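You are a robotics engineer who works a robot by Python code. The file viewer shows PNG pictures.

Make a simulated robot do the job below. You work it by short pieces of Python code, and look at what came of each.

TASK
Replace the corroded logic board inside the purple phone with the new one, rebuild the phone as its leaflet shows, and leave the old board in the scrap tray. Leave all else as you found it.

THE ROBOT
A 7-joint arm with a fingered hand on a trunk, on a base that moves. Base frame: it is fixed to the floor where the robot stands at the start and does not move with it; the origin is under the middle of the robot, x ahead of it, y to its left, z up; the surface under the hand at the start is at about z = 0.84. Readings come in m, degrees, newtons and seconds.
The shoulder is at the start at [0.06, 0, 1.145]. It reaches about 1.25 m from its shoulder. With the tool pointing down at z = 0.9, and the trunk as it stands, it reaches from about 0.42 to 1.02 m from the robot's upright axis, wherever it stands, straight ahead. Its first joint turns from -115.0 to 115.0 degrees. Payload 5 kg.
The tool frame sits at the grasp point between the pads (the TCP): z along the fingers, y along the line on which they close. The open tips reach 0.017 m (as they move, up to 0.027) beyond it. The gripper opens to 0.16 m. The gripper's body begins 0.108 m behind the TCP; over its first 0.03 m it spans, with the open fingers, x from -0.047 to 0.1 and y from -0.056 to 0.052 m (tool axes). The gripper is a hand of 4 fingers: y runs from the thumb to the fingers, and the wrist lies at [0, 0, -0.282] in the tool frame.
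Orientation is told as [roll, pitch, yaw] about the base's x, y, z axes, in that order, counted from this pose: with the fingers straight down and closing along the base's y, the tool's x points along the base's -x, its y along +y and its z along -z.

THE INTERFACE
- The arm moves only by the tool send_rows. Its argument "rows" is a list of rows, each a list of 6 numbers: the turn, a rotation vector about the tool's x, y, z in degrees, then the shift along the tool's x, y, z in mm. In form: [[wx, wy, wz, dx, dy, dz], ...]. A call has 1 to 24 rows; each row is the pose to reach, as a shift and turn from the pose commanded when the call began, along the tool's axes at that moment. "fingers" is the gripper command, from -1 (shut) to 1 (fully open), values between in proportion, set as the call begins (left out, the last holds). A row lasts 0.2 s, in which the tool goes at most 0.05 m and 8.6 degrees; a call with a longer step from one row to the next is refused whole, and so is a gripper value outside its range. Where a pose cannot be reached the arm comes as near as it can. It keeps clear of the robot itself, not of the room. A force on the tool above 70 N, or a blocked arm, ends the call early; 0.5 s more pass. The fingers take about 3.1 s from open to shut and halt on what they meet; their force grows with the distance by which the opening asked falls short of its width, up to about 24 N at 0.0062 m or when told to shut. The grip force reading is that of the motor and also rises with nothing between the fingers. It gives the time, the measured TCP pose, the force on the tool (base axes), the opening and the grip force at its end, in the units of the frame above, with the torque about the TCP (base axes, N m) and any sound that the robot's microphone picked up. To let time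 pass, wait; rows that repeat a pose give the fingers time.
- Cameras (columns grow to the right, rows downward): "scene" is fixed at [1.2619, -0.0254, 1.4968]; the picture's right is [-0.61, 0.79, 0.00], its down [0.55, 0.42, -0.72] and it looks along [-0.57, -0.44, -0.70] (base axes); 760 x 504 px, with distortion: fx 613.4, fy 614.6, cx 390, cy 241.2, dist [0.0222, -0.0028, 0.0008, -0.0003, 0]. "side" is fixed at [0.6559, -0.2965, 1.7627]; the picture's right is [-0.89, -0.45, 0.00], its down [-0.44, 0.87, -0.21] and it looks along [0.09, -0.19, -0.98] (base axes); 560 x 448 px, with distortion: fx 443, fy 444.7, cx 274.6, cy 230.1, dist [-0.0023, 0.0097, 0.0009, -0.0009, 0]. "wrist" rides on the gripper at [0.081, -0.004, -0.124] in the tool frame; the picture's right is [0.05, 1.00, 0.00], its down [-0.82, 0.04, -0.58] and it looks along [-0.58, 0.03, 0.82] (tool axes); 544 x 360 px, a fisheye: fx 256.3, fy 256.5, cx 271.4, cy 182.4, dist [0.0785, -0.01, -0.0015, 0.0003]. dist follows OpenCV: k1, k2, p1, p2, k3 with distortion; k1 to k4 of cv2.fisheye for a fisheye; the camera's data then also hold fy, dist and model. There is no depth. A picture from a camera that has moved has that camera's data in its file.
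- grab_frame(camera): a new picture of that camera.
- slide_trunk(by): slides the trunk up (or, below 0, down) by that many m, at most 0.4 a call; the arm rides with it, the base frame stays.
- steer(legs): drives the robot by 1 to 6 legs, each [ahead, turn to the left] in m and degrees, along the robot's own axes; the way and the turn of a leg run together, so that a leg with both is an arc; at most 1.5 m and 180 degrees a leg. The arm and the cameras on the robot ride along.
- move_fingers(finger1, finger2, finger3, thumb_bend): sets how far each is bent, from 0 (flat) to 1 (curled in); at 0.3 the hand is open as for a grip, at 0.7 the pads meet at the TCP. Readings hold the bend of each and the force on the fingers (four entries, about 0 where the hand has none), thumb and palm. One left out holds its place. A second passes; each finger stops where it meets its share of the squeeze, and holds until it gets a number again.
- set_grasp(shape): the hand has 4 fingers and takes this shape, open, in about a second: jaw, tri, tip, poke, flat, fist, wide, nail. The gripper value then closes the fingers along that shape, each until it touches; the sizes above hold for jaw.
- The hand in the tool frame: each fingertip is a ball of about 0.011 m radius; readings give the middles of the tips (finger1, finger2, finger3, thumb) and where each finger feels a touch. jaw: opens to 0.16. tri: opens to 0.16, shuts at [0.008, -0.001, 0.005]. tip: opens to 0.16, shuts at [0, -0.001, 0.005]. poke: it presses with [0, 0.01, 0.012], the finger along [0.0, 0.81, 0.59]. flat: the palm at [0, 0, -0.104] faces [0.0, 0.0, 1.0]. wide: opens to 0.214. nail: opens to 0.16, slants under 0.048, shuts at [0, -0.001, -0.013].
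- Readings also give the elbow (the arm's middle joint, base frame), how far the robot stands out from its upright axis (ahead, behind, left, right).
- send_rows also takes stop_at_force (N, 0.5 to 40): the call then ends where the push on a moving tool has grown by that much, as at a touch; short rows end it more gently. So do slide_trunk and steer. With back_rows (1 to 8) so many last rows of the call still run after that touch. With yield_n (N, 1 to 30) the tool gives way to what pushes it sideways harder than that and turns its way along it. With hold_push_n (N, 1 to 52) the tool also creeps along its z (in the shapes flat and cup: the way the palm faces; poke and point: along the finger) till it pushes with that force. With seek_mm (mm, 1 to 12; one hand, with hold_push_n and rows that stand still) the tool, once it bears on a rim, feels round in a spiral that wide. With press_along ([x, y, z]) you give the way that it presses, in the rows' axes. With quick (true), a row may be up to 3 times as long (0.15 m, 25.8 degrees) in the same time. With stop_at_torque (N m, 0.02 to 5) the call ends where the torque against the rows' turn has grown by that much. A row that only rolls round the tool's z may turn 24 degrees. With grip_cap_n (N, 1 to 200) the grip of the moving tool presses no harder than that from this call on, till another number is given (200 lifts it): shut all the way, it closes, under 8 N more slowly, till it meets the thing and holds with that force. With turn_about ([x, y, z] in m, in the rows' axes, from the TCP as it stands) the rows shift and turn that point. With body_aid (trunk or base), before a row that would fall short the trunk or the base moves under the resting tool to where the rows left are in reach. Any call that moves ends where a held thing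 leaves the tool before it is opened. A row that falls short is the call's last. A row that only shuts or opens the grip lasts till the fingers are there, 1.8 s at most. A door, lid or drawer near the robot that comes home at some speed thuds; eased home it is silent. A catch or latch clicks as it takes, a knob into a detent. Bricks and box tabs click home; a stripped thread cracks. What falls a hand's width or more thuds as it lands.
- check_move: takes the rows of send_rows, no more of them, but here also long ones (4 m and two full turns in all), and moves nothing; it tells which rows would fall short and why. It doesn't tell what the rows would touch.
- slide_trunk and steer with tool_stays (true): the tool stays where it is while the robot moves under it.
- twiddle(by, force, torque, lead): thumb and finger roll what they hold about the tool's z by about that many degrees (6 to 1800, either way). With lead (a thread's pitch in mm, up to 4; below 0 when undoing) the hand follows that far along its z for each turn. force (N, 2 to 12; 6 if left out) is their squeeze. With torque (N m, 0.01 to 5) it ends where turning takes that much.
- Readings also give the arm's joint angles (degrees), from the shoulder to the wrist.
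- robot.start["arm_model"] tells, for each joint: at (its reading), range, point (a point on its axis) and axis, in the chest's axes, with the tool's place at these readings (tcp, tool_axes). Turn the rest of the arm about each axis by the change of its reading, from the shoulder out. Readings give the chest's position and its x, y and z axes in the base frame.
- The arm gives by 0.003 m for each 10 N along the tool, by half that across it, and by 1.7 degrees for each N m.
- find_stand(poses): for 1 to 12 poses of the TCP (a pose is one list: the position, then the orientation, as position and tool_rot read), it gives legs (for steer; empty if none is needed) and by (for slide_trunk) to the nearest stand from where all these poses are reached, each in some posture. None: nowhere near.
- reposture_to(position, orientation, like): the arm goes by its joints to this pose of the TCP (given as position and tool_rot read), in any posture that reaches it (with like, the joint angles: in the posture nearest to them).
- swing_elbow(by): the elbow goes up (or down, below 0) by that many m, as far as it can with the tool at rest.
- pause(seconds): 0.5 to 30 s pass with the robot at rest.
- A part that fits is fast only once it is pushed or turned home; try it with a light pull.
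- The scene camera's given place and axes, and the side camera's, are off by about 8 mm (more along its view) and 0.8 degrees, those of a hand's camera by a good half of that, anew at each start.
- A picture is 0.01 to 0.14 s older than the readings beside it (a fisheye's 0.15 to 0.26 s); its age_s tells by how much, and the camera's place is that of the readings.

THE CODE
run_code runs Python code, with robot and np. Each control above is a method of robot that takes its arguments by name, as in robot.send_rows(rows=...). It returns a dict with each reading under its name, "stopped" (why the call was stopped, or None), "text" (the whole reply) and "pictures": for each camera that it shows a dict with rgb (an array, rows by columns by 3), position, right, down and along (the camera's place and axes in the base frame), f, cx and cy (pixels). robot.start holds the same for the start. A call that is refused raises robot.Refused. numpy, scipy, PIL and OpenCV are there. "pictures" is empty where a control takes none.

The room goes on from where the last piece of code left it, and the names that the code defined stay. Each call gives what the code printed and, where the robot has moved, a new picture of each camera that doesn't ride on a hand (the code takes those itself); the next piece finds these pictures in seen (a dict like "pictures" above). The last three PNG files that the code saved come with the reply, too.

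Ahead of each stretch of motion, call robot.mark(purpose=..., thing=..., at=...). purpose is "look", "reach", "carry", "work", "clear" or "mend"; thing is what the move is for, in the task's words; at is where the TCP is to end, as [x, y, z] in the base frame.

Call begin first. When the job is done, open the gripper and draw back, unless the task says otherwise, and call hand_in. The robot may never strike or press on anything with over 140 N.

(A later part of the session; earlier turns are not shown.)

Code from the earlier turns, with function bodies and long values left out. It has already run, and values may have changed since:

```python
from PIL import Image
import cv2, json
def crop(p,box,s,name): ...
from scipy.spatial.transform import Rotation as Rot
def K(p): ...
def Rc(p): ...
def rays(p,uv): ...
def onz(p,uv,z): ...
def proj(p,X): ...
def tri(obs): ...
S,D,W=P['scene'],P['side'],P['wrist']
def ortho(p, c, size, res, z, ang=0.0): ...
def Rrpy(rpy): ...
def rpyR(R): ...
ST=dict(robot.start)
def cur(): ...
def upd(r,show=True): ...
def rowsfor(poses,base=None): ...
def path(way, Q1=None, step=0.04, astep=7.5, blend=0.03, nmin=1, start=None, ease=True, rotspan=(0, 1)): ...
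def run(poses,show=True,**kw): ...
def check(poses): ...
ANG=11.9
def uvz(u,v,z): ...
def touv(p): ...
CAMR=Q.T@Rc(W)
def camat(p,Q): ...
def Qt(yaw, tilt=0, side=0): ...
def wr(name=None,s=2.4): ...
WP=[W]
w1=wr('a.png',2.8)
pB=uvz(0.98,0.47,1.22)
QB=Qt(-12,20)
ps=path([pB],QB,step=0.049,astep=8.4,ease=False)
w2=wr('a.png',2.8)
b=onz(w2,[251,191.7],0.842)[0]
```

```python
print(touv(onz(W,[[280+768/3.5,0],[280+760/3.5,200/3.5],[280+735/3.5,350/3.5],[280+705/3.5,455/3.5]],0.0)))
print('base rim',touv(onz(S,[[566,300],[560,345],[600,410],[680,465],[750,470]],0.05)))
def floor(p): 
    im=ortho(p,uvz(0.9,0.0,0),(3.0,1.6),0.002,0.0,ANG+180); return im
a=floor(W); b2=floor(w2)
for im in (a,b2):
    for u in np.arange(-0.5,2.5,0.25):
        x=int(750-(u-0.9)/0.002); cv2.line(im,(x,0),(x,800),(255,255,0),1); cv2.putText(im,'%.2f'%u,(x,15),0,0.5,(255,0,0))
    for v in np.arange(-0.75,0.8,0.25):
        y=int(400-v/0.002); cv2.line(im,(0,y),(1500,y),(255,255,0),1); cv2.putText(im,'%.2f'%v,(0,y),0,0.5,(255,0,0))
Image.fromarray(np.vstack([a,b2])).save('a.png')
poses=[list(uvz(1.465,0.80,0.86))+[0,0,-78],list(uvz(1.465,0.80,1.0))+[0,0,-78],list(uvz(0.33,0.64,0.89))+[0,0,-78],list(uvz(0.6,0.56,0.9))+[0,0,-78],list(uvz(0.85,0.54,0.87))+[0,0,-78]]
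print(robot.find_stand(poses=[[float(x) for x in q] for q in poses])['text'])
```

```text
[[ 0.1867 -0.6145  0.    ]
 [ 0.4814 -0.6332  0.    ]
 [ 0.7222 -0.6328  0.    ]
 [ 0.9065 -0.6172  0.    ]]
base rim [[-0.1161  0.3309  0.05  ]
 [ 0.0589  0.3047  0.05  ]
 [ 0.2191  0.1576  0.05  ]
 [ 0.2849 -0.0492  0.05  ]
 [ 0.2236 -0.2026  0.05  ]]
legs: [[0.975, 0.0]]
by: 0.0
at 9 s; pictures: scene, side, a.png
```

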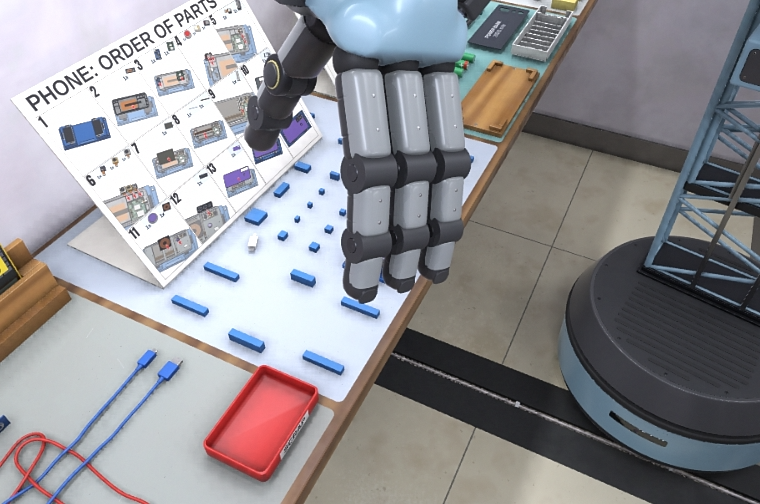

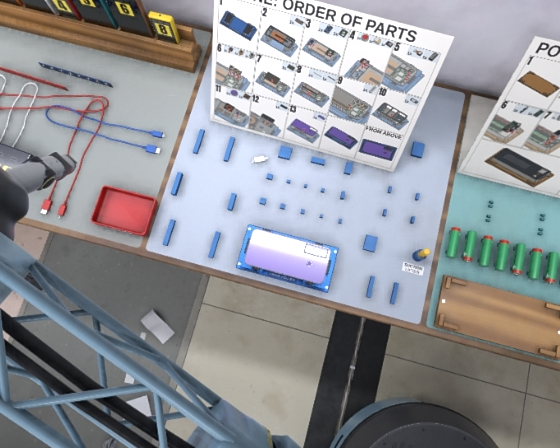

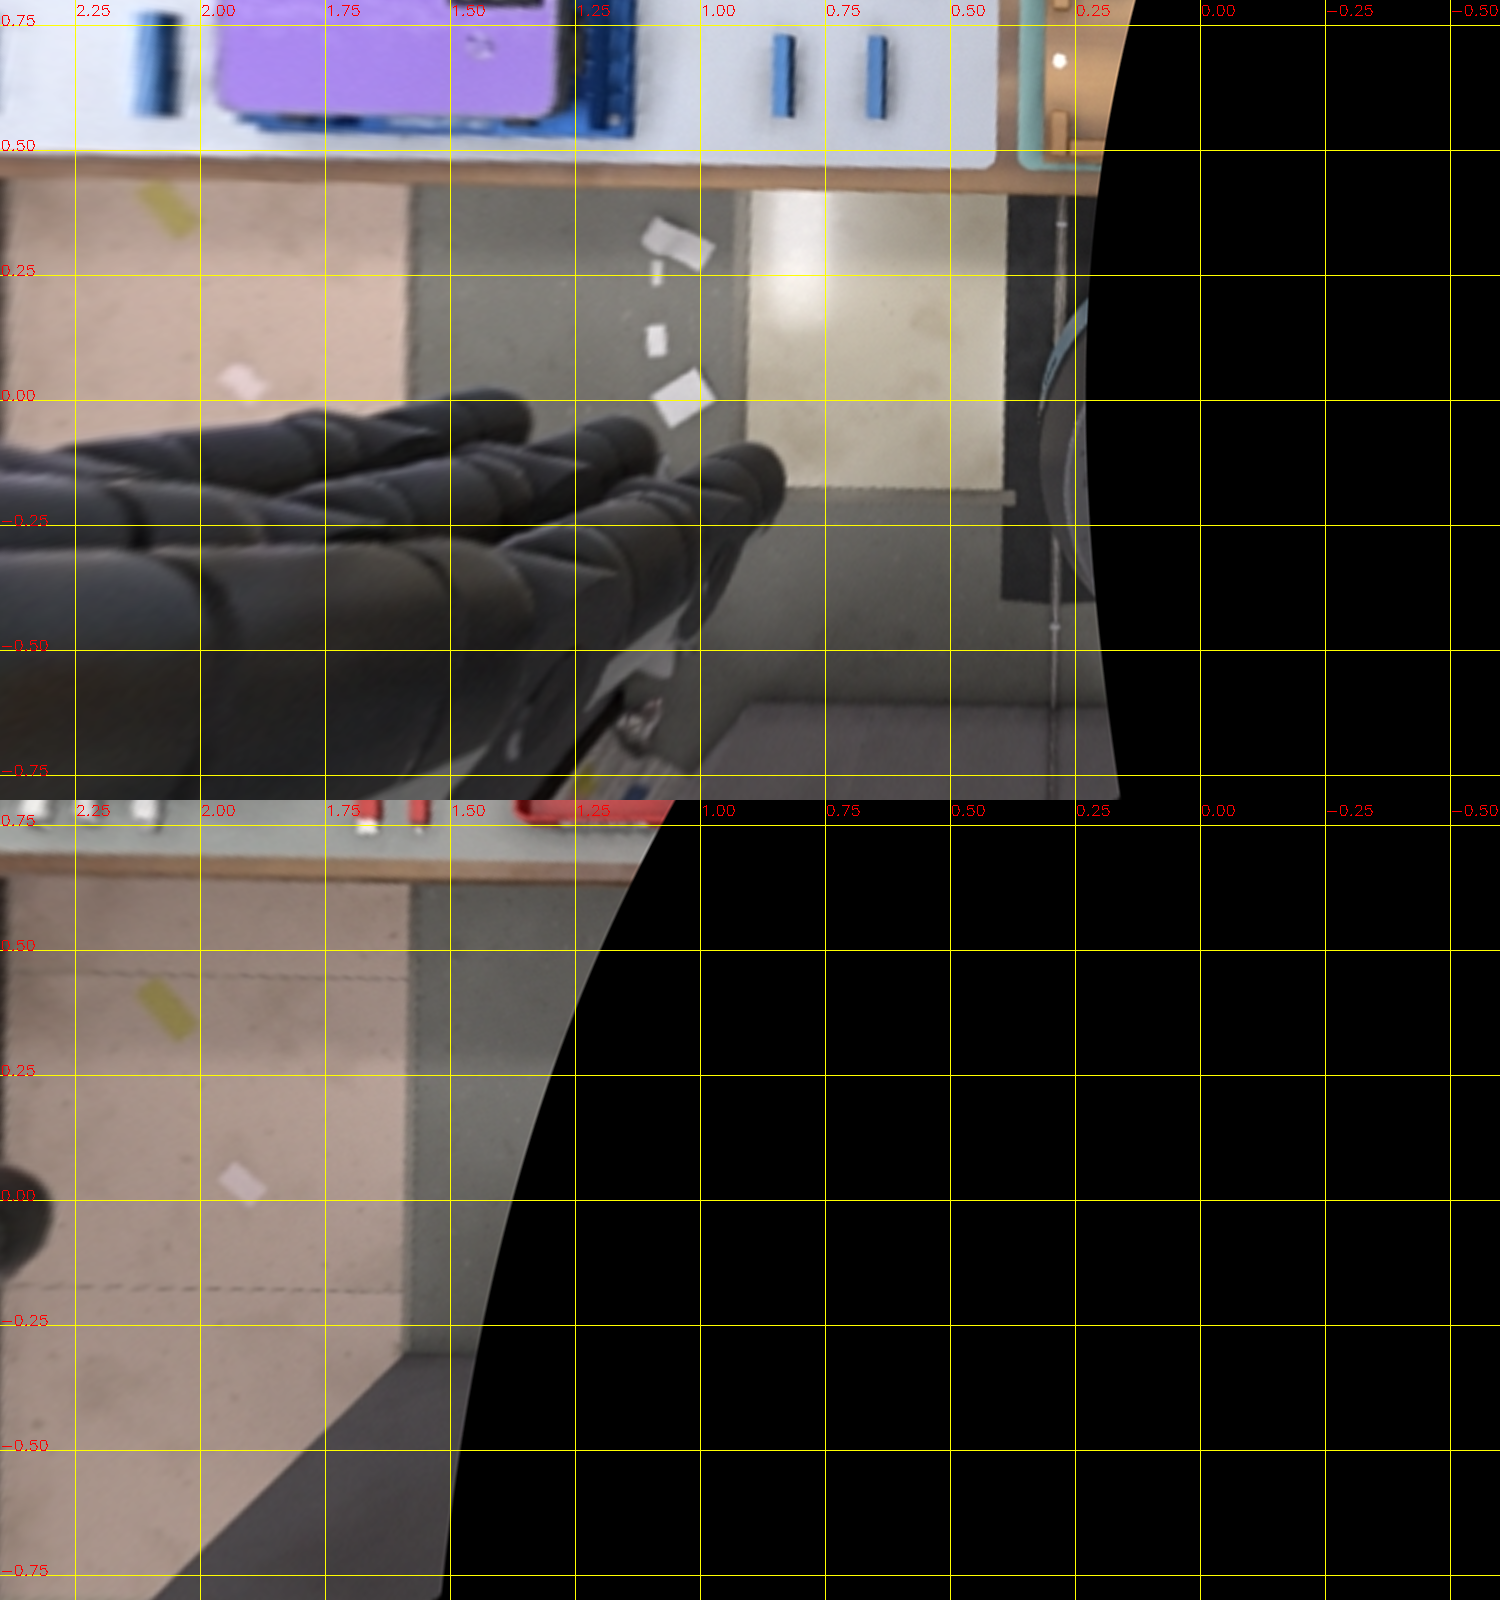

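```python
stand=uvz(0.82,0.085,0); H=-58.
tgt=uvz(0.68,0.56,1.02)
Rz=Rot.from_euler('z',-H,degrees=True).as_matrix()
pC=Rz@(tgt-stand)+np.array([0.0024,-0.0021,0]); QC=Rz@Qt(ANG-90)
print(pC,rpyR(QC))
ps=path([pC],QC,step=0.049); print(len(ps))
c=robot.check_move(rows=rowsfor(ps))['text']; print(c)
d=stand[:2]-np.array([0.0024,-0.0021]); th=np.degrees(np.arctan2(d[1],d[0]))+0.1
L=np.linalg.norm(d)*np.radians(th)/np.sin(np.radians(th)); legs=[[float(L),float(2*th)],[0.0,float(H+0.1-2*th)]]; print(legs)
if c.startswith('every'):
    robot.mark(purpose='reach',thing='suction lifter',at=list(tgt))
    run(ps); print(ST['joint angles'],ST['stands out'],ST['elbow'])
    upd(robot.steer(legs=legs)); print(ST['robot x, y, heading'],ST['stands out'],touv(ST['position']))
    w3=wr('a.png',2.8)
```

```text
[ 0.4004 -0.2968  1.02  ] [  0.    0.  -20.1]
22
every row is in reach
fingertips at the last pose, as now bent (base frame): [[0.4, -0.203, 1.014], [0.428, -0.213, 1.014], [0.456, -0.224, 1.014], [0.366, -0.384, 1.017]]
[[0.8238591986313687, 12.489814619961589], [0.0, -70.38981461996158]]
t 13.7 pos [0.3974, -0.2963, 1.021] rot [-0.1, -0.3, -19.8] F [0.4, -0.1, -0.1] T [-0.02, -0.01, 0.0] w 0.16 ff 0.2 stop None
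   >> joints allow a turn about the tool's z of: [280.0, -130.0]
[77.2, 11.0, 42.0, 132.7, -13.3, 39.2, -95.6] [0.471, 0.312, 0.35, 0.403] [0.1153, -0.1158, 1.6299]
t 24.5 pos [0.992, -0.3727, 1.0206] rot [-0.2, 0.0, -52.7] F [0.0, 0.3, 0.5] T [-0.02, 0.02, 0.03] w 0.16 ff 0.0 stop stopped in leg 2: the robot was blocked (the scanner: something stands in the base's way); the commanded pose is now the measured one
   >> stops so far: 1
   >> stopped in leg 2: the robot was blocked (the scanner: something stands in the base's way); the commanded pose is now the measured one
[0.8174, 0.0932, -32.6] [0.473, 0.31, 0.35, 0.403] [0.8938 0.5692 1.0206]
at 25 s; pictures: scene, side, a.png
```

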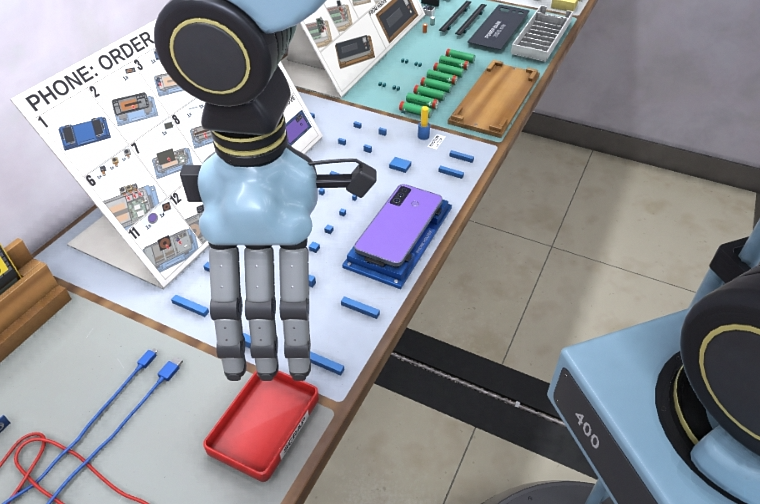

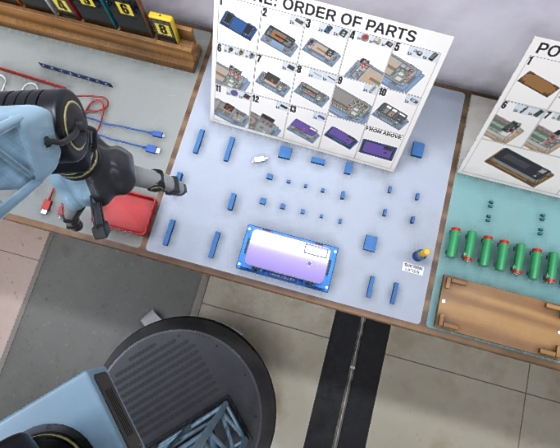

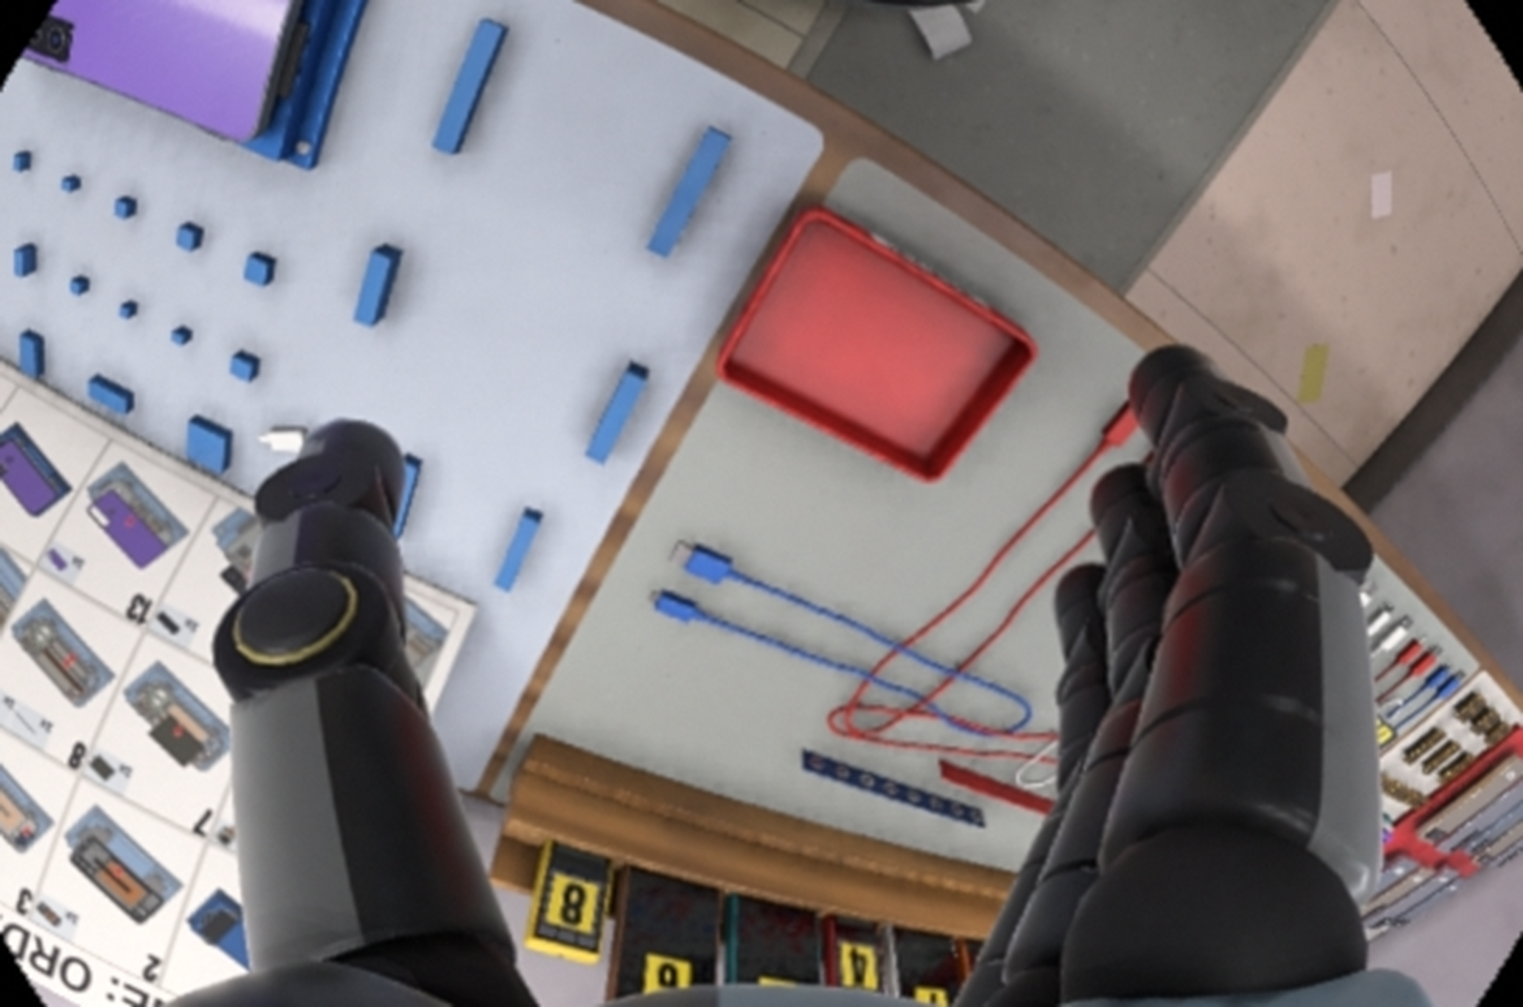

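```python
QW=Qt(ANG-90)
print(ST['joint angles'],ST['chest position'])
for n,q in dict(lifter=(0.33,0.64,0.89),lifterhi=(0.33,0.64,0.99),batt=(0.38,0.54,0.89),flex=(0.36,0.77,0.89),phone=(0.55,0.56,0.91),rest=(0.82,0.54,0.89),resthi=(0.82,0.54,0.97),tray=(0.95,0.57,0.92),board=(1.465,0.80,0.89),boardhi=(1.465,0.80,1.0)).items():
    print(n,robot.check_move(rows=rowsfor([(uvz(0.8,0.6,1.02),QW),(uvz(*q),QW)]))['text'].split('\n')[0])
```

```text
[78.8, 11.9, 41.5, 131.5, -12.8, 40.1, -98.2] [0.8135, 0.0891, 1.1455]
lifter every row is in reach
lifterhi every row is in reach
batt every row is in reach
flex every row is in reach
phone every row is in reach
rest every row is in reach
resthi every row is in reach
tray every row is in reach
board every row is in reach
boardhi every row is in reach
at 25 s; pictures: scene, side
```

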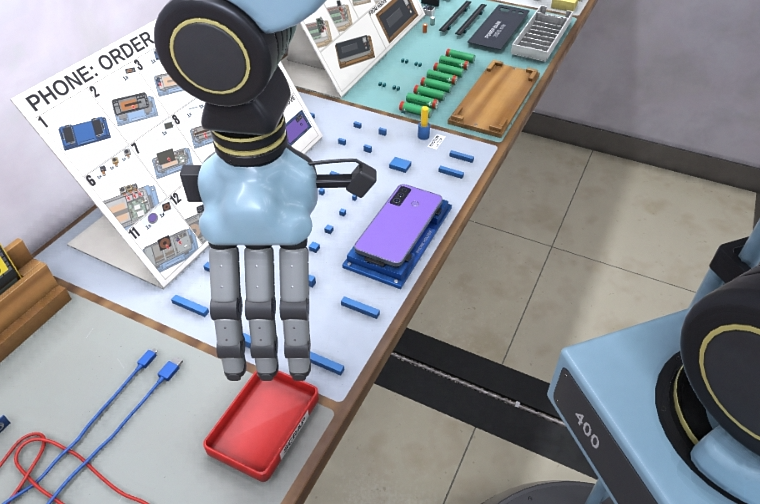

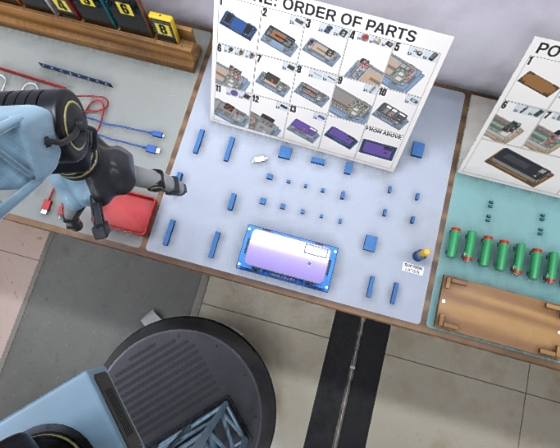

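```python
t=uvz(0.60,0.58,0.98)
robot.mark(purpose='reach',thing='suction lifter',at=list(uvz(0.33,0.64,0.89)))
run(path([t],QW,step=0.045))
upd(robot.set_grasp(shape='tip')); print(ST['fingertips'],ST['joint angles'])
w4=wr('a.png',2.8)
```

```text
t 27.9 pos [0.7033, -0.4448, 0.9805] rot [-0.1, 0.0, -77.8] F [-0.4, -0.6, 0.2] T [0.03, -0.05, -0.05] w 0.16 ff 0.1 stop None
   >> joints allow a turn about the tool's z of: [350.0, -70.0]
   >> stops so far: 1
t 28.8 pos [0.7032, -0.4448, 0.9805] rot [-0.1, 0.0, -77.8] F [-0.4, 0.4, 0.4] T [-0.02, -0.04, 0.03] w 0.16 ff 0.0 stop None
   >> stops so far: 1
[[0.0293, 0.1219, -0.0117], [0.001, 0.0901, 0.0059], [-0.0293, 0.1222, -0.012], [-0.0005, -0.0933, 0.005]] [97.3, 21.4, 25.9, 122.4, -14.9, 38.8, -106.1]
at 29 s; pictures: scene, side, a.png
```

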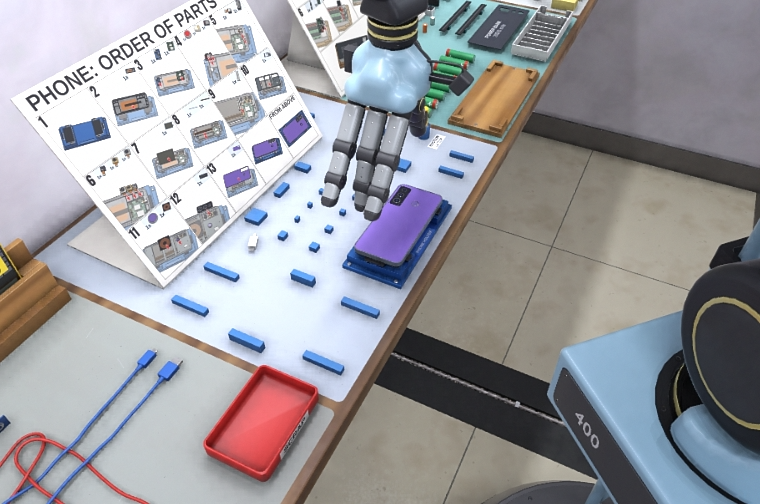

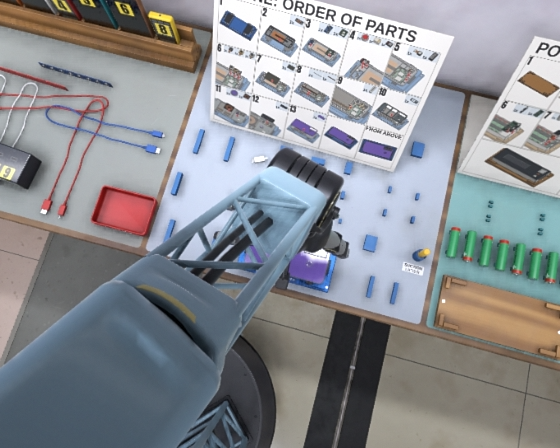

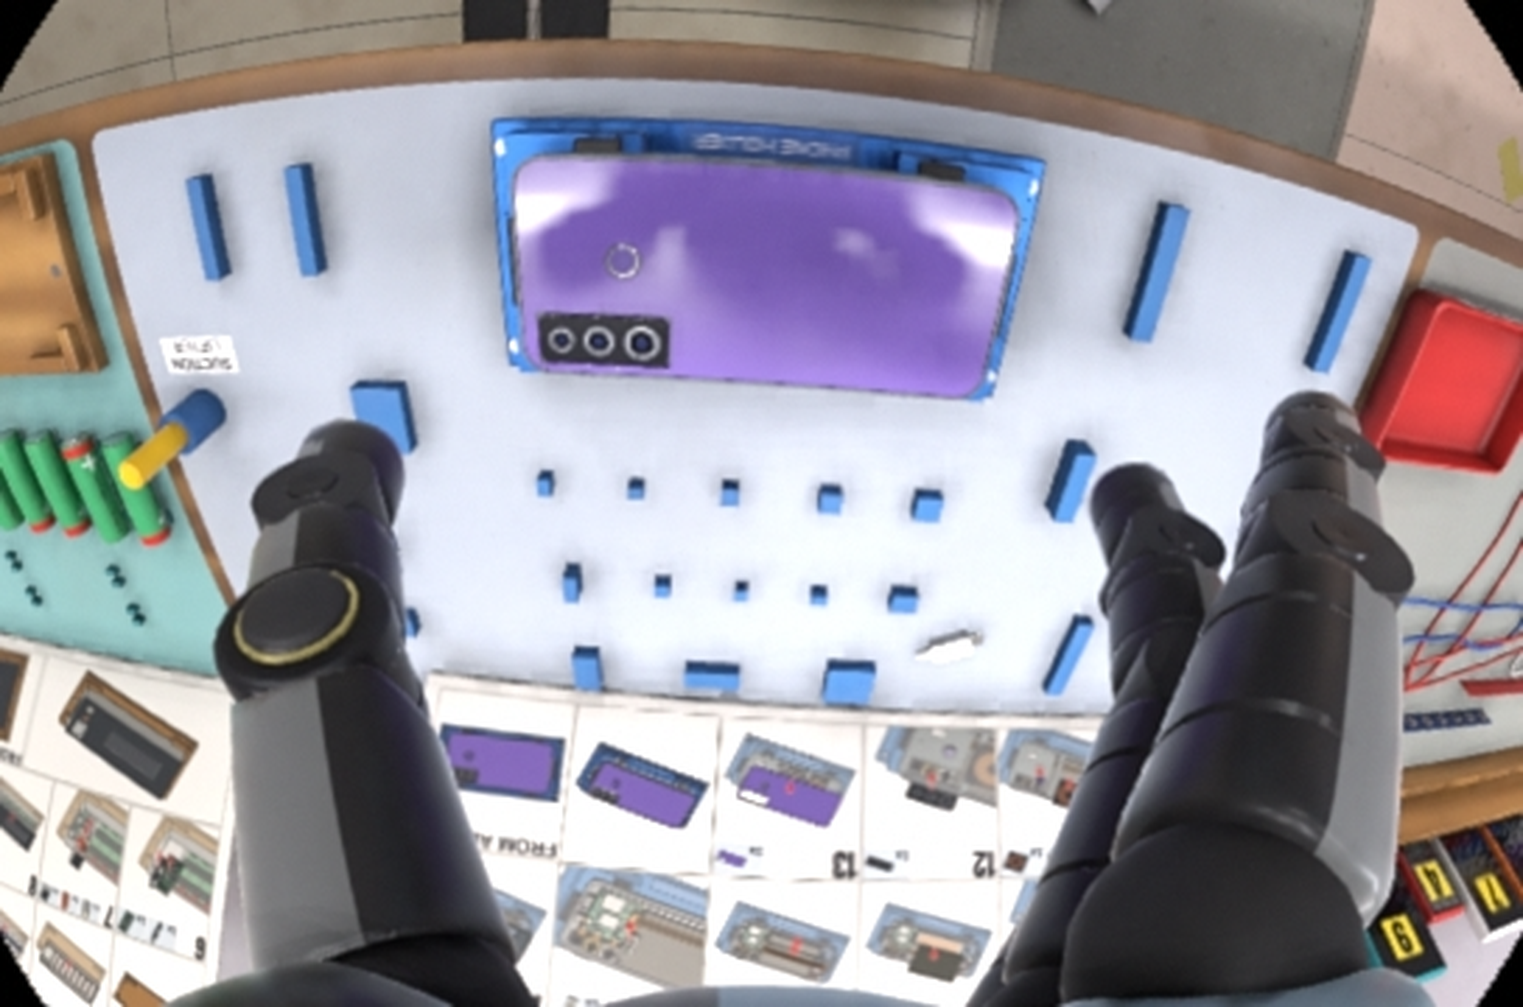

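```python
X,res=tri([(w4,(131/2.8,475/2.8)),(W,(170,109)),(w1,(917/2.8,213/2.8))]); print(touv(X),res)
t=X+np.array([0,0,0.055])
robot.mark(purpose='reach',thing='suction lifter',at=list(X-np.array([0,0,0.012])))
run(path([t],QW,step=0.04),fingers=-0.45)
print(ST['fingertips'],ST['joint angles'],ST['bend'])
w5=wr('a.png',2.8)
```

```text
[0.3347 0.6381 0.902 ] [array([-0.4, -0.6]), array([-1. , -2.5]), array([1.7, 0.1])]
t 31.5 pos [0.4603, -0.5528, 0.9569] rot [0.1, -0.1, -78.2] F [0.2, -0.2, 0.3] T [0.04, 0.0, 0.01] w 0.0465 ff 0.1 stop None
   >> joints allow a turn about the tool's z of: [350.0, -50.0]
   >> stops so far: 1
[[0.0298, 0.1229, -0.014], [-0.0003, 0.0305, 0.0064], [-0.0298, 0.1232, -0.0143], [0.0001, -0.0375, 0.0042]] [99.1, 39.9, 12.0, 90.6, -9.8, 50.4, -128.0] [0.02, 0.6, 0.02, 0.57]
at 31 s; pictures: scene, side, a.png
```

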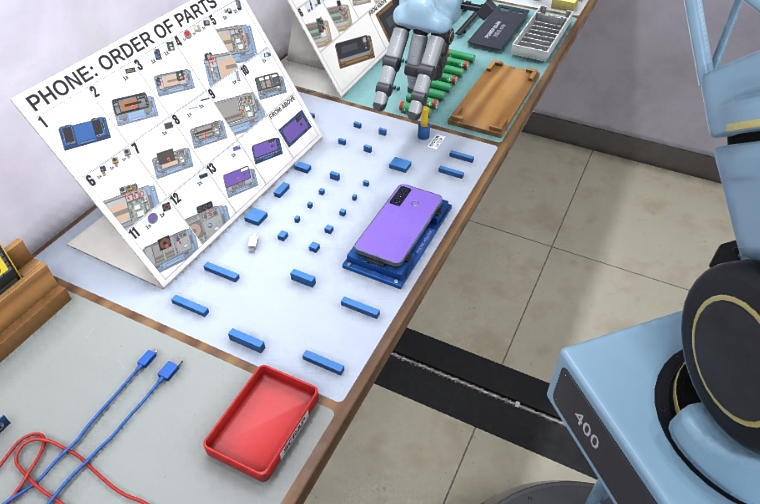

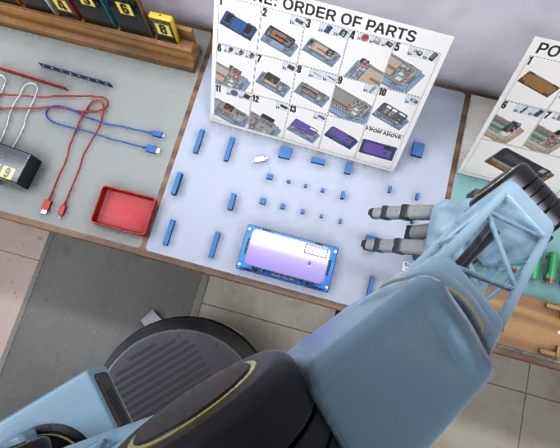

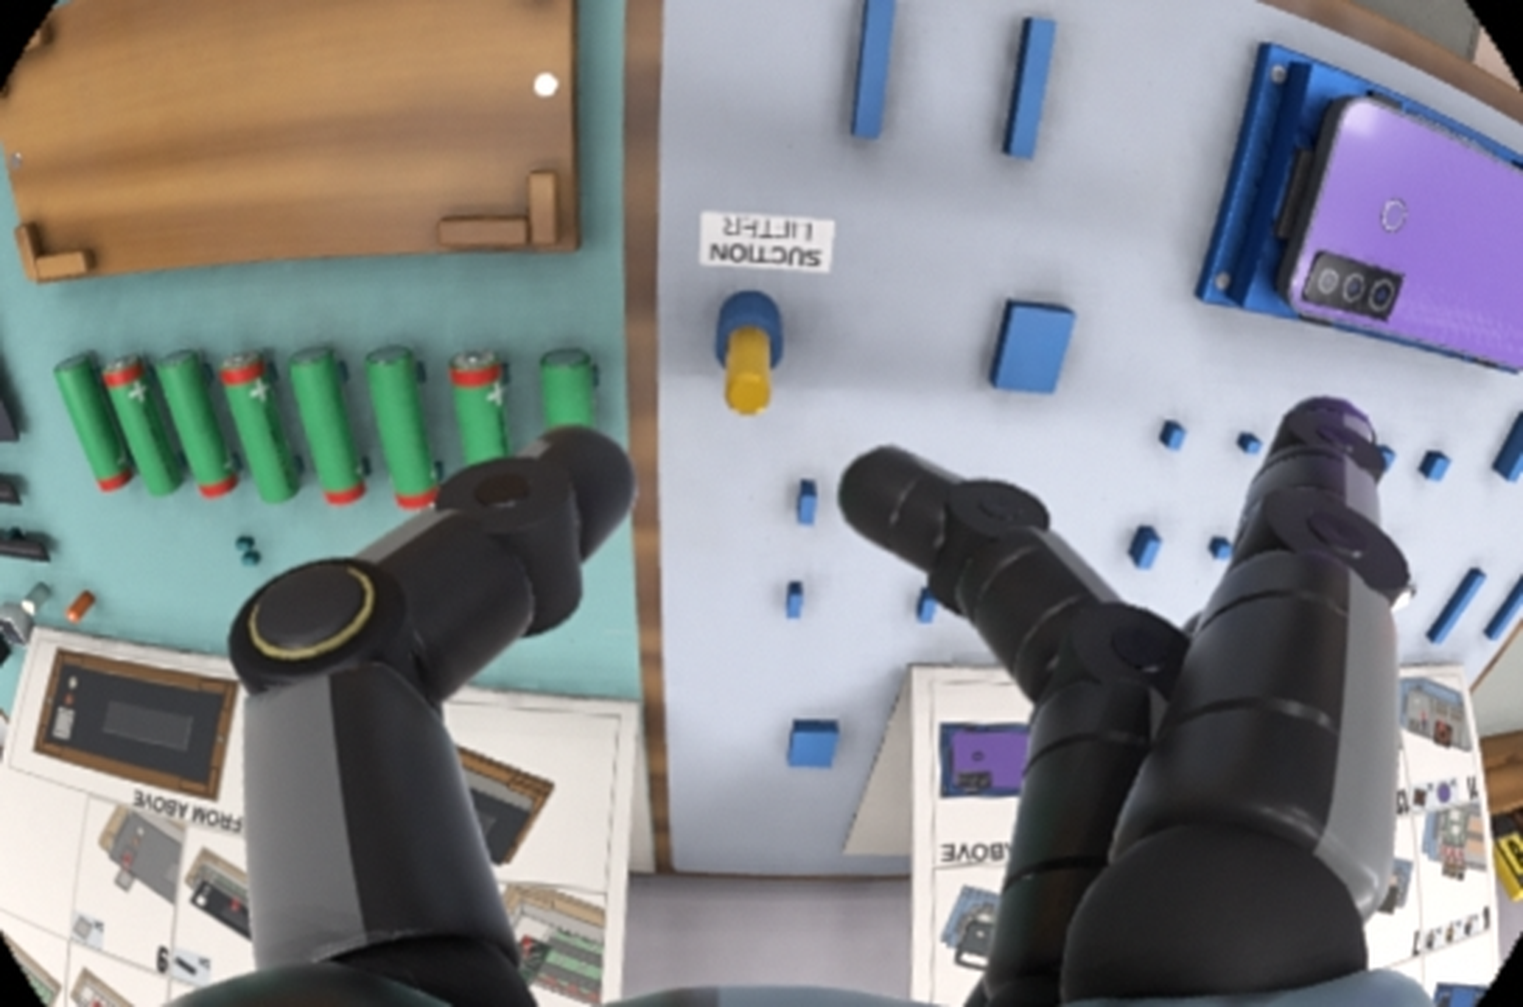

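```python
from scipy.optimize import least_squares
from scipy import ndimage as ndi
for w in WP:
    p,Q=w['tcp']; print(Q.T@(w['position']-p),Rot.from_matrix(CAMR.T@Q.T@Rc(w)).as_rotvec(degrees=True))
def blobs(w,s=4):
    im=cv2.resize(w['rgb'],None,fx=s,fy=s,interpolation=cv2.INTER_CUBIC).astype(float)
    m=((im[...,2]-im[...,0])/(im[...,2]+im[...,0]+10)>0.22)&(im[...,2]>60)
    lab,n=ndi.label(m); out=[]
    for i,sl in enumerate(ndi.find_objects(lab)):
        yy,xx=np.nonzero(lab[sl]==i+1)
        if len(yy)<10*s*s or len(yy)>1500*s*s: continue
        out.append(((xx.mean()+sl[1].start+.5)/s-.5,(yy.mean()+sl[0].start+.5)/s-.5,len(yy)/s/s))
    return np.array(out)
bl=blobs(D); X=touv(onz(D,bl[:,:2],0.842)); ok=(X[:,0]>0.34)&(X[:,0]<0.88)&(X[:,1]>0.5)&(X[:,1]<0.89)&~((X[:,0]>0.48)&(X[:,0]<0.72)&(X[:,1]<0.62))&~((X[:,0]>0.41)&(X[:,1]>0.805))
print(np.c_[X[ok],bl[ok,2]])
bl=blobs(w4); X=touv(onz(w4,bl[:,:2],0.842)); print(np.c_[X,bl])
```

```text
[ 0.081  -0.0037 -0.125 ] [ 0.  0. -0.]
[ 0.0814 -0.0038 -0.1245] [-0.0178 -0.0105 -0.1612]
[ 0.0827 -0.0058 -0.1265] [-0.0722  0.02    0.0545]
[ 0.0817 -0.0047 -0.1241] [-0.0026 -0.0569 -0.1001]
[ 0.0819 -0.0048 -0.1245] [-0.0557  0.0615 -0.0607]
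[ 0.082  -0.004  -0.1246] [ 0.0357 -0.0338  0.0019]
[[  0.8466   0.7662   0.842  131.4375]
 [  0.7763   0.7662   0.842  127.3125]
 [  0.373    0.8726   0.842  175.5625]
 [  0.6546   0.7902   0.842  146.5625]
 [  0.58     0.79     0.842   83.9375]
 [  0.5114   0.7911   0.842   80.0625]
 [  0.864    0.6601   0.842  142.25  ]
 [  0.673    0.7278   0.842   31.3125]
 [  0.4138   0.7665   0.842   18.6875]
 [  0.5539   0.7274   0.842   11.0625]
 [  0.5097   0.7276   0.842   27.0625]
 [  0.7372   0.6519   0.842   95.0625]
 [  0.3531   0.7664   0.842   23.0625]
 [  0.6732   0.6705   0.842   35.    ]
 [  0.6291   0.6704   0.842   21.75  ]
 [  0.5847   0.6702   0.842   12.75  ]
 [  0.4139   0.7132   0.842   21.    ]
 [  0.3531   0.7132   0.842   23.9375]
 [  0.8473   0.553    0.842  147.375 ]
 [  0.7471   0.5526   0.842  142.5625]
 [  0.4296   0.6401   0.842  185.    ]
 [  0.4098   0.5511   0.842   98.75  ]
 [  0.3594   0.5512   0.842   99.4375]]
[[  0.4137   0.5535   0.842  108.5962  77.9951 359.6875]
 [  0.6845   0.5426   0.842   73.9268  80.7617 319.9375]
 [  0.0223   1.2592   0.842  412.6365  96.7381 518.9375]
 [  0.7521   0.5584   0.842  477.4499 110.9715 404.875 ]
 [ -0.0853  -0.2034   0.842  213.4278 121.6625  11.25  ]
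 [ -2.033    5.8139   0.842  228.8561 122.6574  11.5625]
 [  0.5332   0.6061   0.842  185.9326 128.8439  47.75  ]
 [  0.0441   0.8407   0.842  350.5715 139.3343  38.8125]
 [  0.4416   0.4846   0.842  137.4215 146.7182 392.625 ]
 [  0.5006   0.6156   0.842   70.5859 148.2462 238.125 ]
 [ -0.6996   2.0299   0.842  382.0456 171.6363 302.9375]
 [  0.458    0.5144   0.842    7.024  165.064   15.625 ]
 [  0.434    0.6402   0.842  194.355  172.5346  39.0625]
 [  0.7202   0.5337   0.842  226.7644 174.5089  28.125 ]
 [  0.4082   0.8067   0.842  260.3371 176.0163  41.25  ]
 [  0.7422   0.6591   0.842  295.9502 178.1722  69.5625]
 [  0.6194   0.4839   0.842  330.7559 180.4097 103.5   ]
 [  0.4878   0.4933   0.842  203.9564 208.208   66.8125]
 [  0.5045   0.6747   0.842   41.0835 205.3958  20.3125]
 [  0.1562   0.8162   0.842  236.2135 209.37    31.0625]
 [  0.497    0.5062   0.842  264.2463 211.1652  19.0625]
 [  0.5875   0.6754   0.842   11.7256 212.5822  15.6875]
 [ -0.0765   1.1498   0.842  291.9812 212.4212  27.375 ]
 [  0.4981   0.5484   0.842  322.0899 214.0167  77.9375]
 [  0.6766   0.6767   0.842   48.0417 218.8488  20.25  ]
 [  0.3486   0.7393   0.842  146.7195 222.5237  29.9375]
 [  0.5301   0.5459   0.842  381.1686 233.8631 209.25  ]
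 [  0.2003   0.7573   0.842  209.3757 238.5128 131.875 ]
 [  0.0623   0.86     0.842  302.645  243.5294 247.125 ]
 [  0.5321   0.5103   0.842  253.9147 241.2751 160.5625]
 [  0.5947   0.733    0.842  159.6545 261.6312  10.0625]
 [  0.2921   0.4568   0.842  198.1008 267.1768  13.5625]
 [  0.5353   0.4955   0.842  213.1091 272.1954  43.25  ]
 [  0.633    0.7331   0.842  232.4848 274.6657  53.8125]
 [ -0.451    1.5173   0.842  196.409  281.976   15.625 ]
 [  0.5358   0.5574   0.842  248.3576 281.4815  14.375 ]
 [  0.199    0.7895   0.842  490.2365 340.6176  38.125 ]
 [  0.2179   0.6404   0.842  510.4596 347.3232  23.8125]]
at 31 s; pictures: none, as the robot has not moved
```

```python
def rays(p,uv):
    uv=np.asarray(uv,float).reshape(-1,2)
    if p['model']=='fisheye':
        x=(uv[:,0]-p['cx'])/p['f']; y=(uv[:,1]-p['cy'])/p['fy']; td=np.hypot(x,y); th=td.copy(); k=p['dist']
        for _ in range(10):
            th-= (th*(1+k[0]*th**2+k[1]*th**4+k[2]*th**6+k[3]*th**8)-td)/(1+3*k[0]*th**2+5*k[1]*th**4+7*k[2]*th**6+9*k[3]*th**8)
        s=np.sin(th)/np.maximum(td,1e-12); d=np.c_[x*s,y*s,np.cos(th)]
    else:
        n=cv2.undistortPoints(np.ascontiguousarray(uv).reshape(-1,1,2),K(p),np.asarray(p['dist'],float)).reshape(-1,2); d=np.c_[n,np.ones(len(n))]
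    d=d@Rc(p).T; return d/np.linalg.norm(d,axis=1,keepdims=True)
print(w5['position'],w5['along'])
fr=[]
for i in range(3):
    g=robot.grab_frame(camera='wrist'); q=g['pictures']['wrist']; fr.append(q['rgb'].astype(float)); print(q['position'],q['along'],q['age_s'],g['taken'],np.abs(fr[-1]-w5['rgb']).mean())
RESTS=np.array([[0.8466,0.7662],[0.7763,0.7662],[0.373,0.8726],[0.6546,0.7902],[0.58,0.79],[0.5114,0.7911],[0.864,0.6601],[0.7372,0.6519],[0.8473,0.553],[0.7471,0.5526],[0.4296,0.6401],[0.4098,0.5511],[0.3594,0.5512],
 [0.4138,0.7665],[0.3531,0.7664],[0.4139,0.7132],[0.3531,0.7132],
 [0.673,0.7278],[0.630,0.7276],[0.592,0.7276],[0.5539,0.7274],[0.5097,0.7276],[0.6732,0.6705],[0.6291,0.6704],[0.5847,0.6702],[0.543,0.670],[0.502,0.670]])
RX=np.array([uvz(u,v,0.842) for u,v in RESTS])
obs=[]; vis=[]
for j,w in enumerate(WP):
    bl=blobs(w); X=onz(w,bl[:,:2],0.842); im=w['rgb'].copy()
    for b_,x in zip(bl,X):
        d=np.linalg.norm(RX-x,axis=1); i=d.argmin()
        if d[i]<0.017: obs.append((j,i,b_[0],b_[1])); cv2.circle(im,(int(round(b_[0])),int(round(b_[1]))),1,(255,0,0),-1); cv2.putText(im,str(i),(int(b_[0])+4,int(b_[1])),0,0.35,(200,0,0))
    vis.append(im)
Image.fromarray(np.vstack([np.hstack(vis[:3]),np.hstack(vis[3:6])])).save('a.png'); print(len(obs))
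```

```text
[ 0.4394 -0.4732  1.0813] [ 0.1477 -0.5588 -0.816 ]
[ 0.4394 -0.4732  1.0813] [ 0.1477 -0.5588 -0.816 ] 0.199  5.625154888344227
[ 0.4394 -0.4732  1.0813] [ 0.1477 -0.5588 -0.816 ] 0.199  4.2847545615468405
[ 0.4394 -0.4732  1.0813] [ 0.1477 -0.5588 -0.816 ] 0.199  5.2579180283224405
98
at 31 s; pictures: a.png
```

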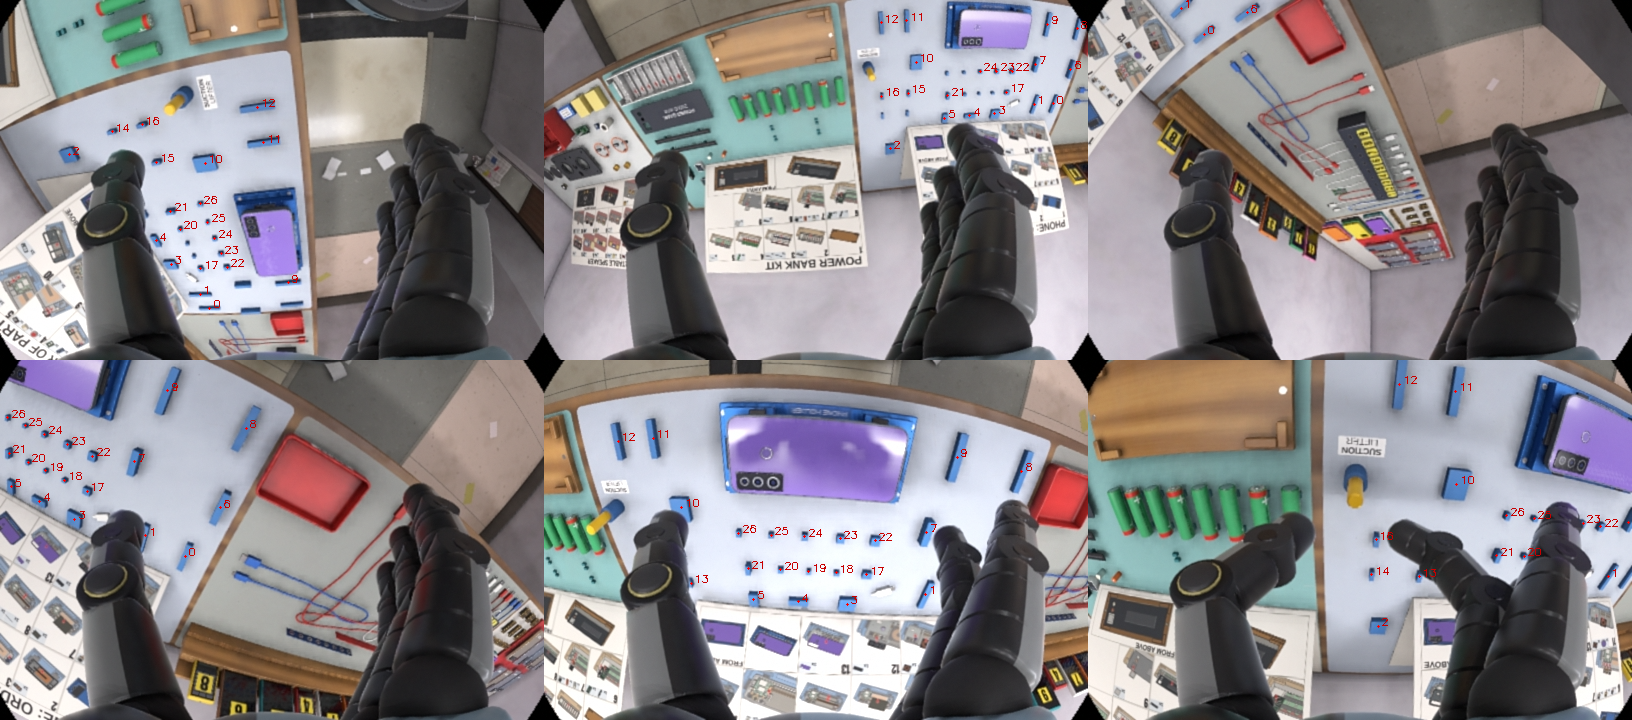

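```python
bad={(1,8),(2,1),(3,1),(4,10),(4,13),(5,12),(5,13),(5,24),(0,4),(1,3),(1,4)}
ob=[o for o in obs if (o[0],o[1]) not in bad]
NT=np.array([0.0816,-0.0043,-0.1245])
def corr(w,he,dp=np.zeros(6)):
    c=dict(w); M=Rc(w); M2=Rot.from_rotvec(dp[3:]).as_matrix()@M@Rot.from_rotvec(he[3:6]).as_matrix()
    c['position']=w['position']+M@he[:3]+dp[:3]; c['right'],c['down'],c['along']=M2.T; return c
nW=len(WP); nR=len(RX)
def f(x):
    he=x[:6]; sh=x[6:9]; dp=x[9:9+6*nW].reshape(nW,6); X=x[9+6*nW:].reshape(nR,3); r=[]
    for j,w in enumerate(WP):
        o=np.array([q for q in ob if q[0]==j]); d=dp[j].copy()
        if j<3: d[:3]+=sh
        r.append(((proj(corr(w,he,d),X[o[:,1].astype(int)])-o[:,2:])/0.3).ravel())
    r+= [he[:3]/0.004,he[3:]/0.008,sh/0.003,(dp[:,:3]/0.0005).ravel(),(dp[:,3:]/0.0012).ravel(),(X[:,2]-np.median(X[:,2]))/0.0015]
    return np.concatenate(r)
x0=np.r_[np.zeros(9+6*nW),RX.ravel()]
s=least_squares(f,x0,loss='soft_l1',x_scale=0.001)
HE=s.x[:6]; print('he',HE[:3]*1000,np.degrees(HE[3:]),'shift',s.x[6:9]*1000); print(s.x[9:9+6*nW].reshape(nW,6)*[1000,1000,1000,57,57,57])
RX=s.x[9+6*nW:].reshape(nR,3); print(np.c_[np.arange(nR),touv(RX)]); print('rms',np.sqrt(np.mean(s.fun[:2*len(ob)]**2))*0.3)
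cov=np.linalg.inv(s.jac.T@s.jac); print(np.sqrt(np.diag(cov))[:9]*1000)
def avg(n=6,cam='wrist'):
    ps=[robot.grab_frame(camera=cam)['pictures'][cam] for i in range(n)]; p=dict(ps[0]); p['rgb']=np.mean([q['rgb'] for q in ps],0).round().astype(np.uint8); return p
w5['rgb']=avg(8)['rgb']
c=corr(w5,HE); p,Q=cur(); im=cv2.resize(w5['rgb'],None,fx=5,fy=5,interpolation=cv2.INTER_CUBIC)
for cc,col in ((c,(0,255,0)),(w5,(255,0,0))):
  for t in ST['fingertips']:
    X=p+Q@np.array(t); uv=proj(cc,X)[0]; cv2.circle(im,tuple(((uv+.5)*5).astype(int)),int(5*256*0.011/np.linalg.norm(X-cc['position'])),col,1)
Image.fromarray(im[450:1100,850:1850]).save('a.png')
```

```text
he [ 1.7959 -1.6892 -2.4045] [ 0.1855  0.2632 -0.1753] shift [-0.4673 -0.194   1.3964]
[[ 0.0217  0.0008  0.0775 -0.0077  0.0087  0.0569]
 [ 0.0246 -0.0881  0.0496 -0.0236  0.0004  0.0012]
 [-0.0599  0.0818 -0.092   0.0262  0.0122 -0.0054]
 [-0.0311 -0.2271  0.1156 -0.0163  0.0032 -0.0139]
 [ 0.2118  0.0995  0.3319 -0.0214 -0.0225 -0.0175]
 [-0.1591  0.1164 -0.805   0.0347  0.0199  0.004 ]]
[[ 0.      0.8507  0.7665  0.8456]
 [ 1.      0.7813  0.7657  0.8456]
 [ 2.      0.3798  0.8671  0.8462]
 [ 3.      0.6595  0.7887  0.8463]
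 [ 4.      0.5854  0.7881  0.8462]
 [ 5.      0.5175  0.788   0.8462]
 [ 6.      0.8682  0.6613  0.8475]
 [ 7.      0.742   0.652   0.848 ]
 [ 8.      0.8534  0.5543  0.8459]
 [ 9.      0.7534  0.5534  0.8459]
 [10.      0.4373  0.6382  0.8461]
 [11.      0.4185  0.55    0.846 ]
 [12.      0.3685  0.5495  0.8455]
 [13.      0.4151  0.7952  0.8463]
 [14.      0.3608  0.7626  0.8465]
 [15.      0.4219  0.7108  0.8466]
 [16.      0.3616  0.71    0.8469]
 [17.      0.6782  0.7269  0.8462]
 [18.      0.636   0.7265  0.8459]
 [19.      0.5982  0.726   0.8463]
 [20.      0.5603  0.7255  0.8463]
 [21.      0.5162  0.7251  0.848 ]
 [22.      0.6788  0.6704  0.8463]
 [23.      0.6349  0.6696  0.8464]
 [24.      0.5909  0.6693  0.8462]
 [25.      0.5497  0.6695  0.8463]
 [26.      0.509   0.669   0.8463]]
rms 0.27872979671993886
Traceback (most recent call last):
  File "code18", line 21, in <module>
    cov=np.linalg.inv(s.jac.T@s.jac); print(np.sqrt(np.diag(cov))[:9]*1000)
numpy.linalg.LinAlgError: Singular matrix
at 31 s; pictures: none, as the robot has not moved
```

```python
cov=np.linalg.pinv(s.jac.T@s.jac); print(np.sqrt(np.diag(cov))[:9]*1000)
DP=s.x[9:9+6*nW].reshape(nW,6).copy(); DP[:3,:3]+=s.x[6:9]
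def avg(n=6,cam='wrist'):
    ps=[robot.grab_frame(camera=cam)['pictures'][cam] for i in range(n)]; p=dict(ps[0]); p['rgb']=np.mean([q['rgb'] for q in ps],0).round().astype(np.uint8); return p
w5['rgb']=avg(8)['rgb']
c=corr(w5,HE); p,Q=cur(); im=cv2.resize(w5['rgb'],None,fx=7,fy=7,interpolation=cv2.INTER_CUBIC)
for cc,col in ((c,(0,255,0)),(w5,(255,0,0))):
  for t in ST['fingertips']:
    X=p+Q@np.array(t); uv=proj(cc,X)[0]; cv2.circle(im,tuple(int(v) for v in (uv+.5)*7),int(7*256*0.011/np.linalg.norm(X-cc['position'])),col,1)
Image.fromarray(im[630:1470,1190:2590]).save('a.png')
CW=[corr(w,HE,DP[j]) for j,w in enumerate(WP)]
def tile(ims,name,cols=None):
    ims=[np.array(i) for i in ims]; h=max(i.shape[0] for i in ims); w=max(i.shape[1] for i in ims); cols=cols or len(ims)
    out=np.zeros((h*((len(ims)+cols-1)//cols),w*cols,3),np.uint8)
    for k,i in enumerate(ims): out[(k//cols)*h:(k//cols)*h+i.shape[0],(k%cols)*w:(k%cols)*w+i.shape[1]]=i
    Image.fromarray(out).save(name)
def zoom(w,c,half,s,grid=5):
    x0,y0=int(round(c[0]))-half,int(round(c[1]))-half
    im=np.array(Image.fromarray(w['rgb']).crop((x0,y0,x0+2*half,y0+2*half)).resize((2*half*s,2*half*s),Image.BICUBIC))
    for x in range(x0,x0+2*half):
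        if x%grid==0: X=int((x-x0+.5)*s); cv2.line(im,(X,0),(X,8),(255,0,0),1); (x%(2*grid)==0) and cv2.putText(im,str(x),(X-12,20),0,0.4,(255,0,0))
    for y in range(y0,y0+2*half):
        if y%grid==0: Y=int((y-y0+.5)*s); cv2.line(im,(0,Y),(8,Y),(255,0,0),1); (y%(2*grid)==0) and cv2.putText(im,str(y),(10,Y+4),0,0.4,(255,0,0))
    return im
tile([zoom(W,(178,101),28,9),zoom(w4,(61,157),28,9),zoom(w5,(267,126),28,9)],'b.png')
```

```text
code19:2: RuntimeWarning: invalid value encountered in sqrt
  cov=np.linalg.pinv(s.jac.T@s.jac); print(np.sqrt(np.diag(cov))[:9]*1000)
[0.8376 2.125  2.5129 1.5733 1.5123 1.2537 0.9454 1.0319 0.8807]
at 31 s; pictures: a.png, b.png
```

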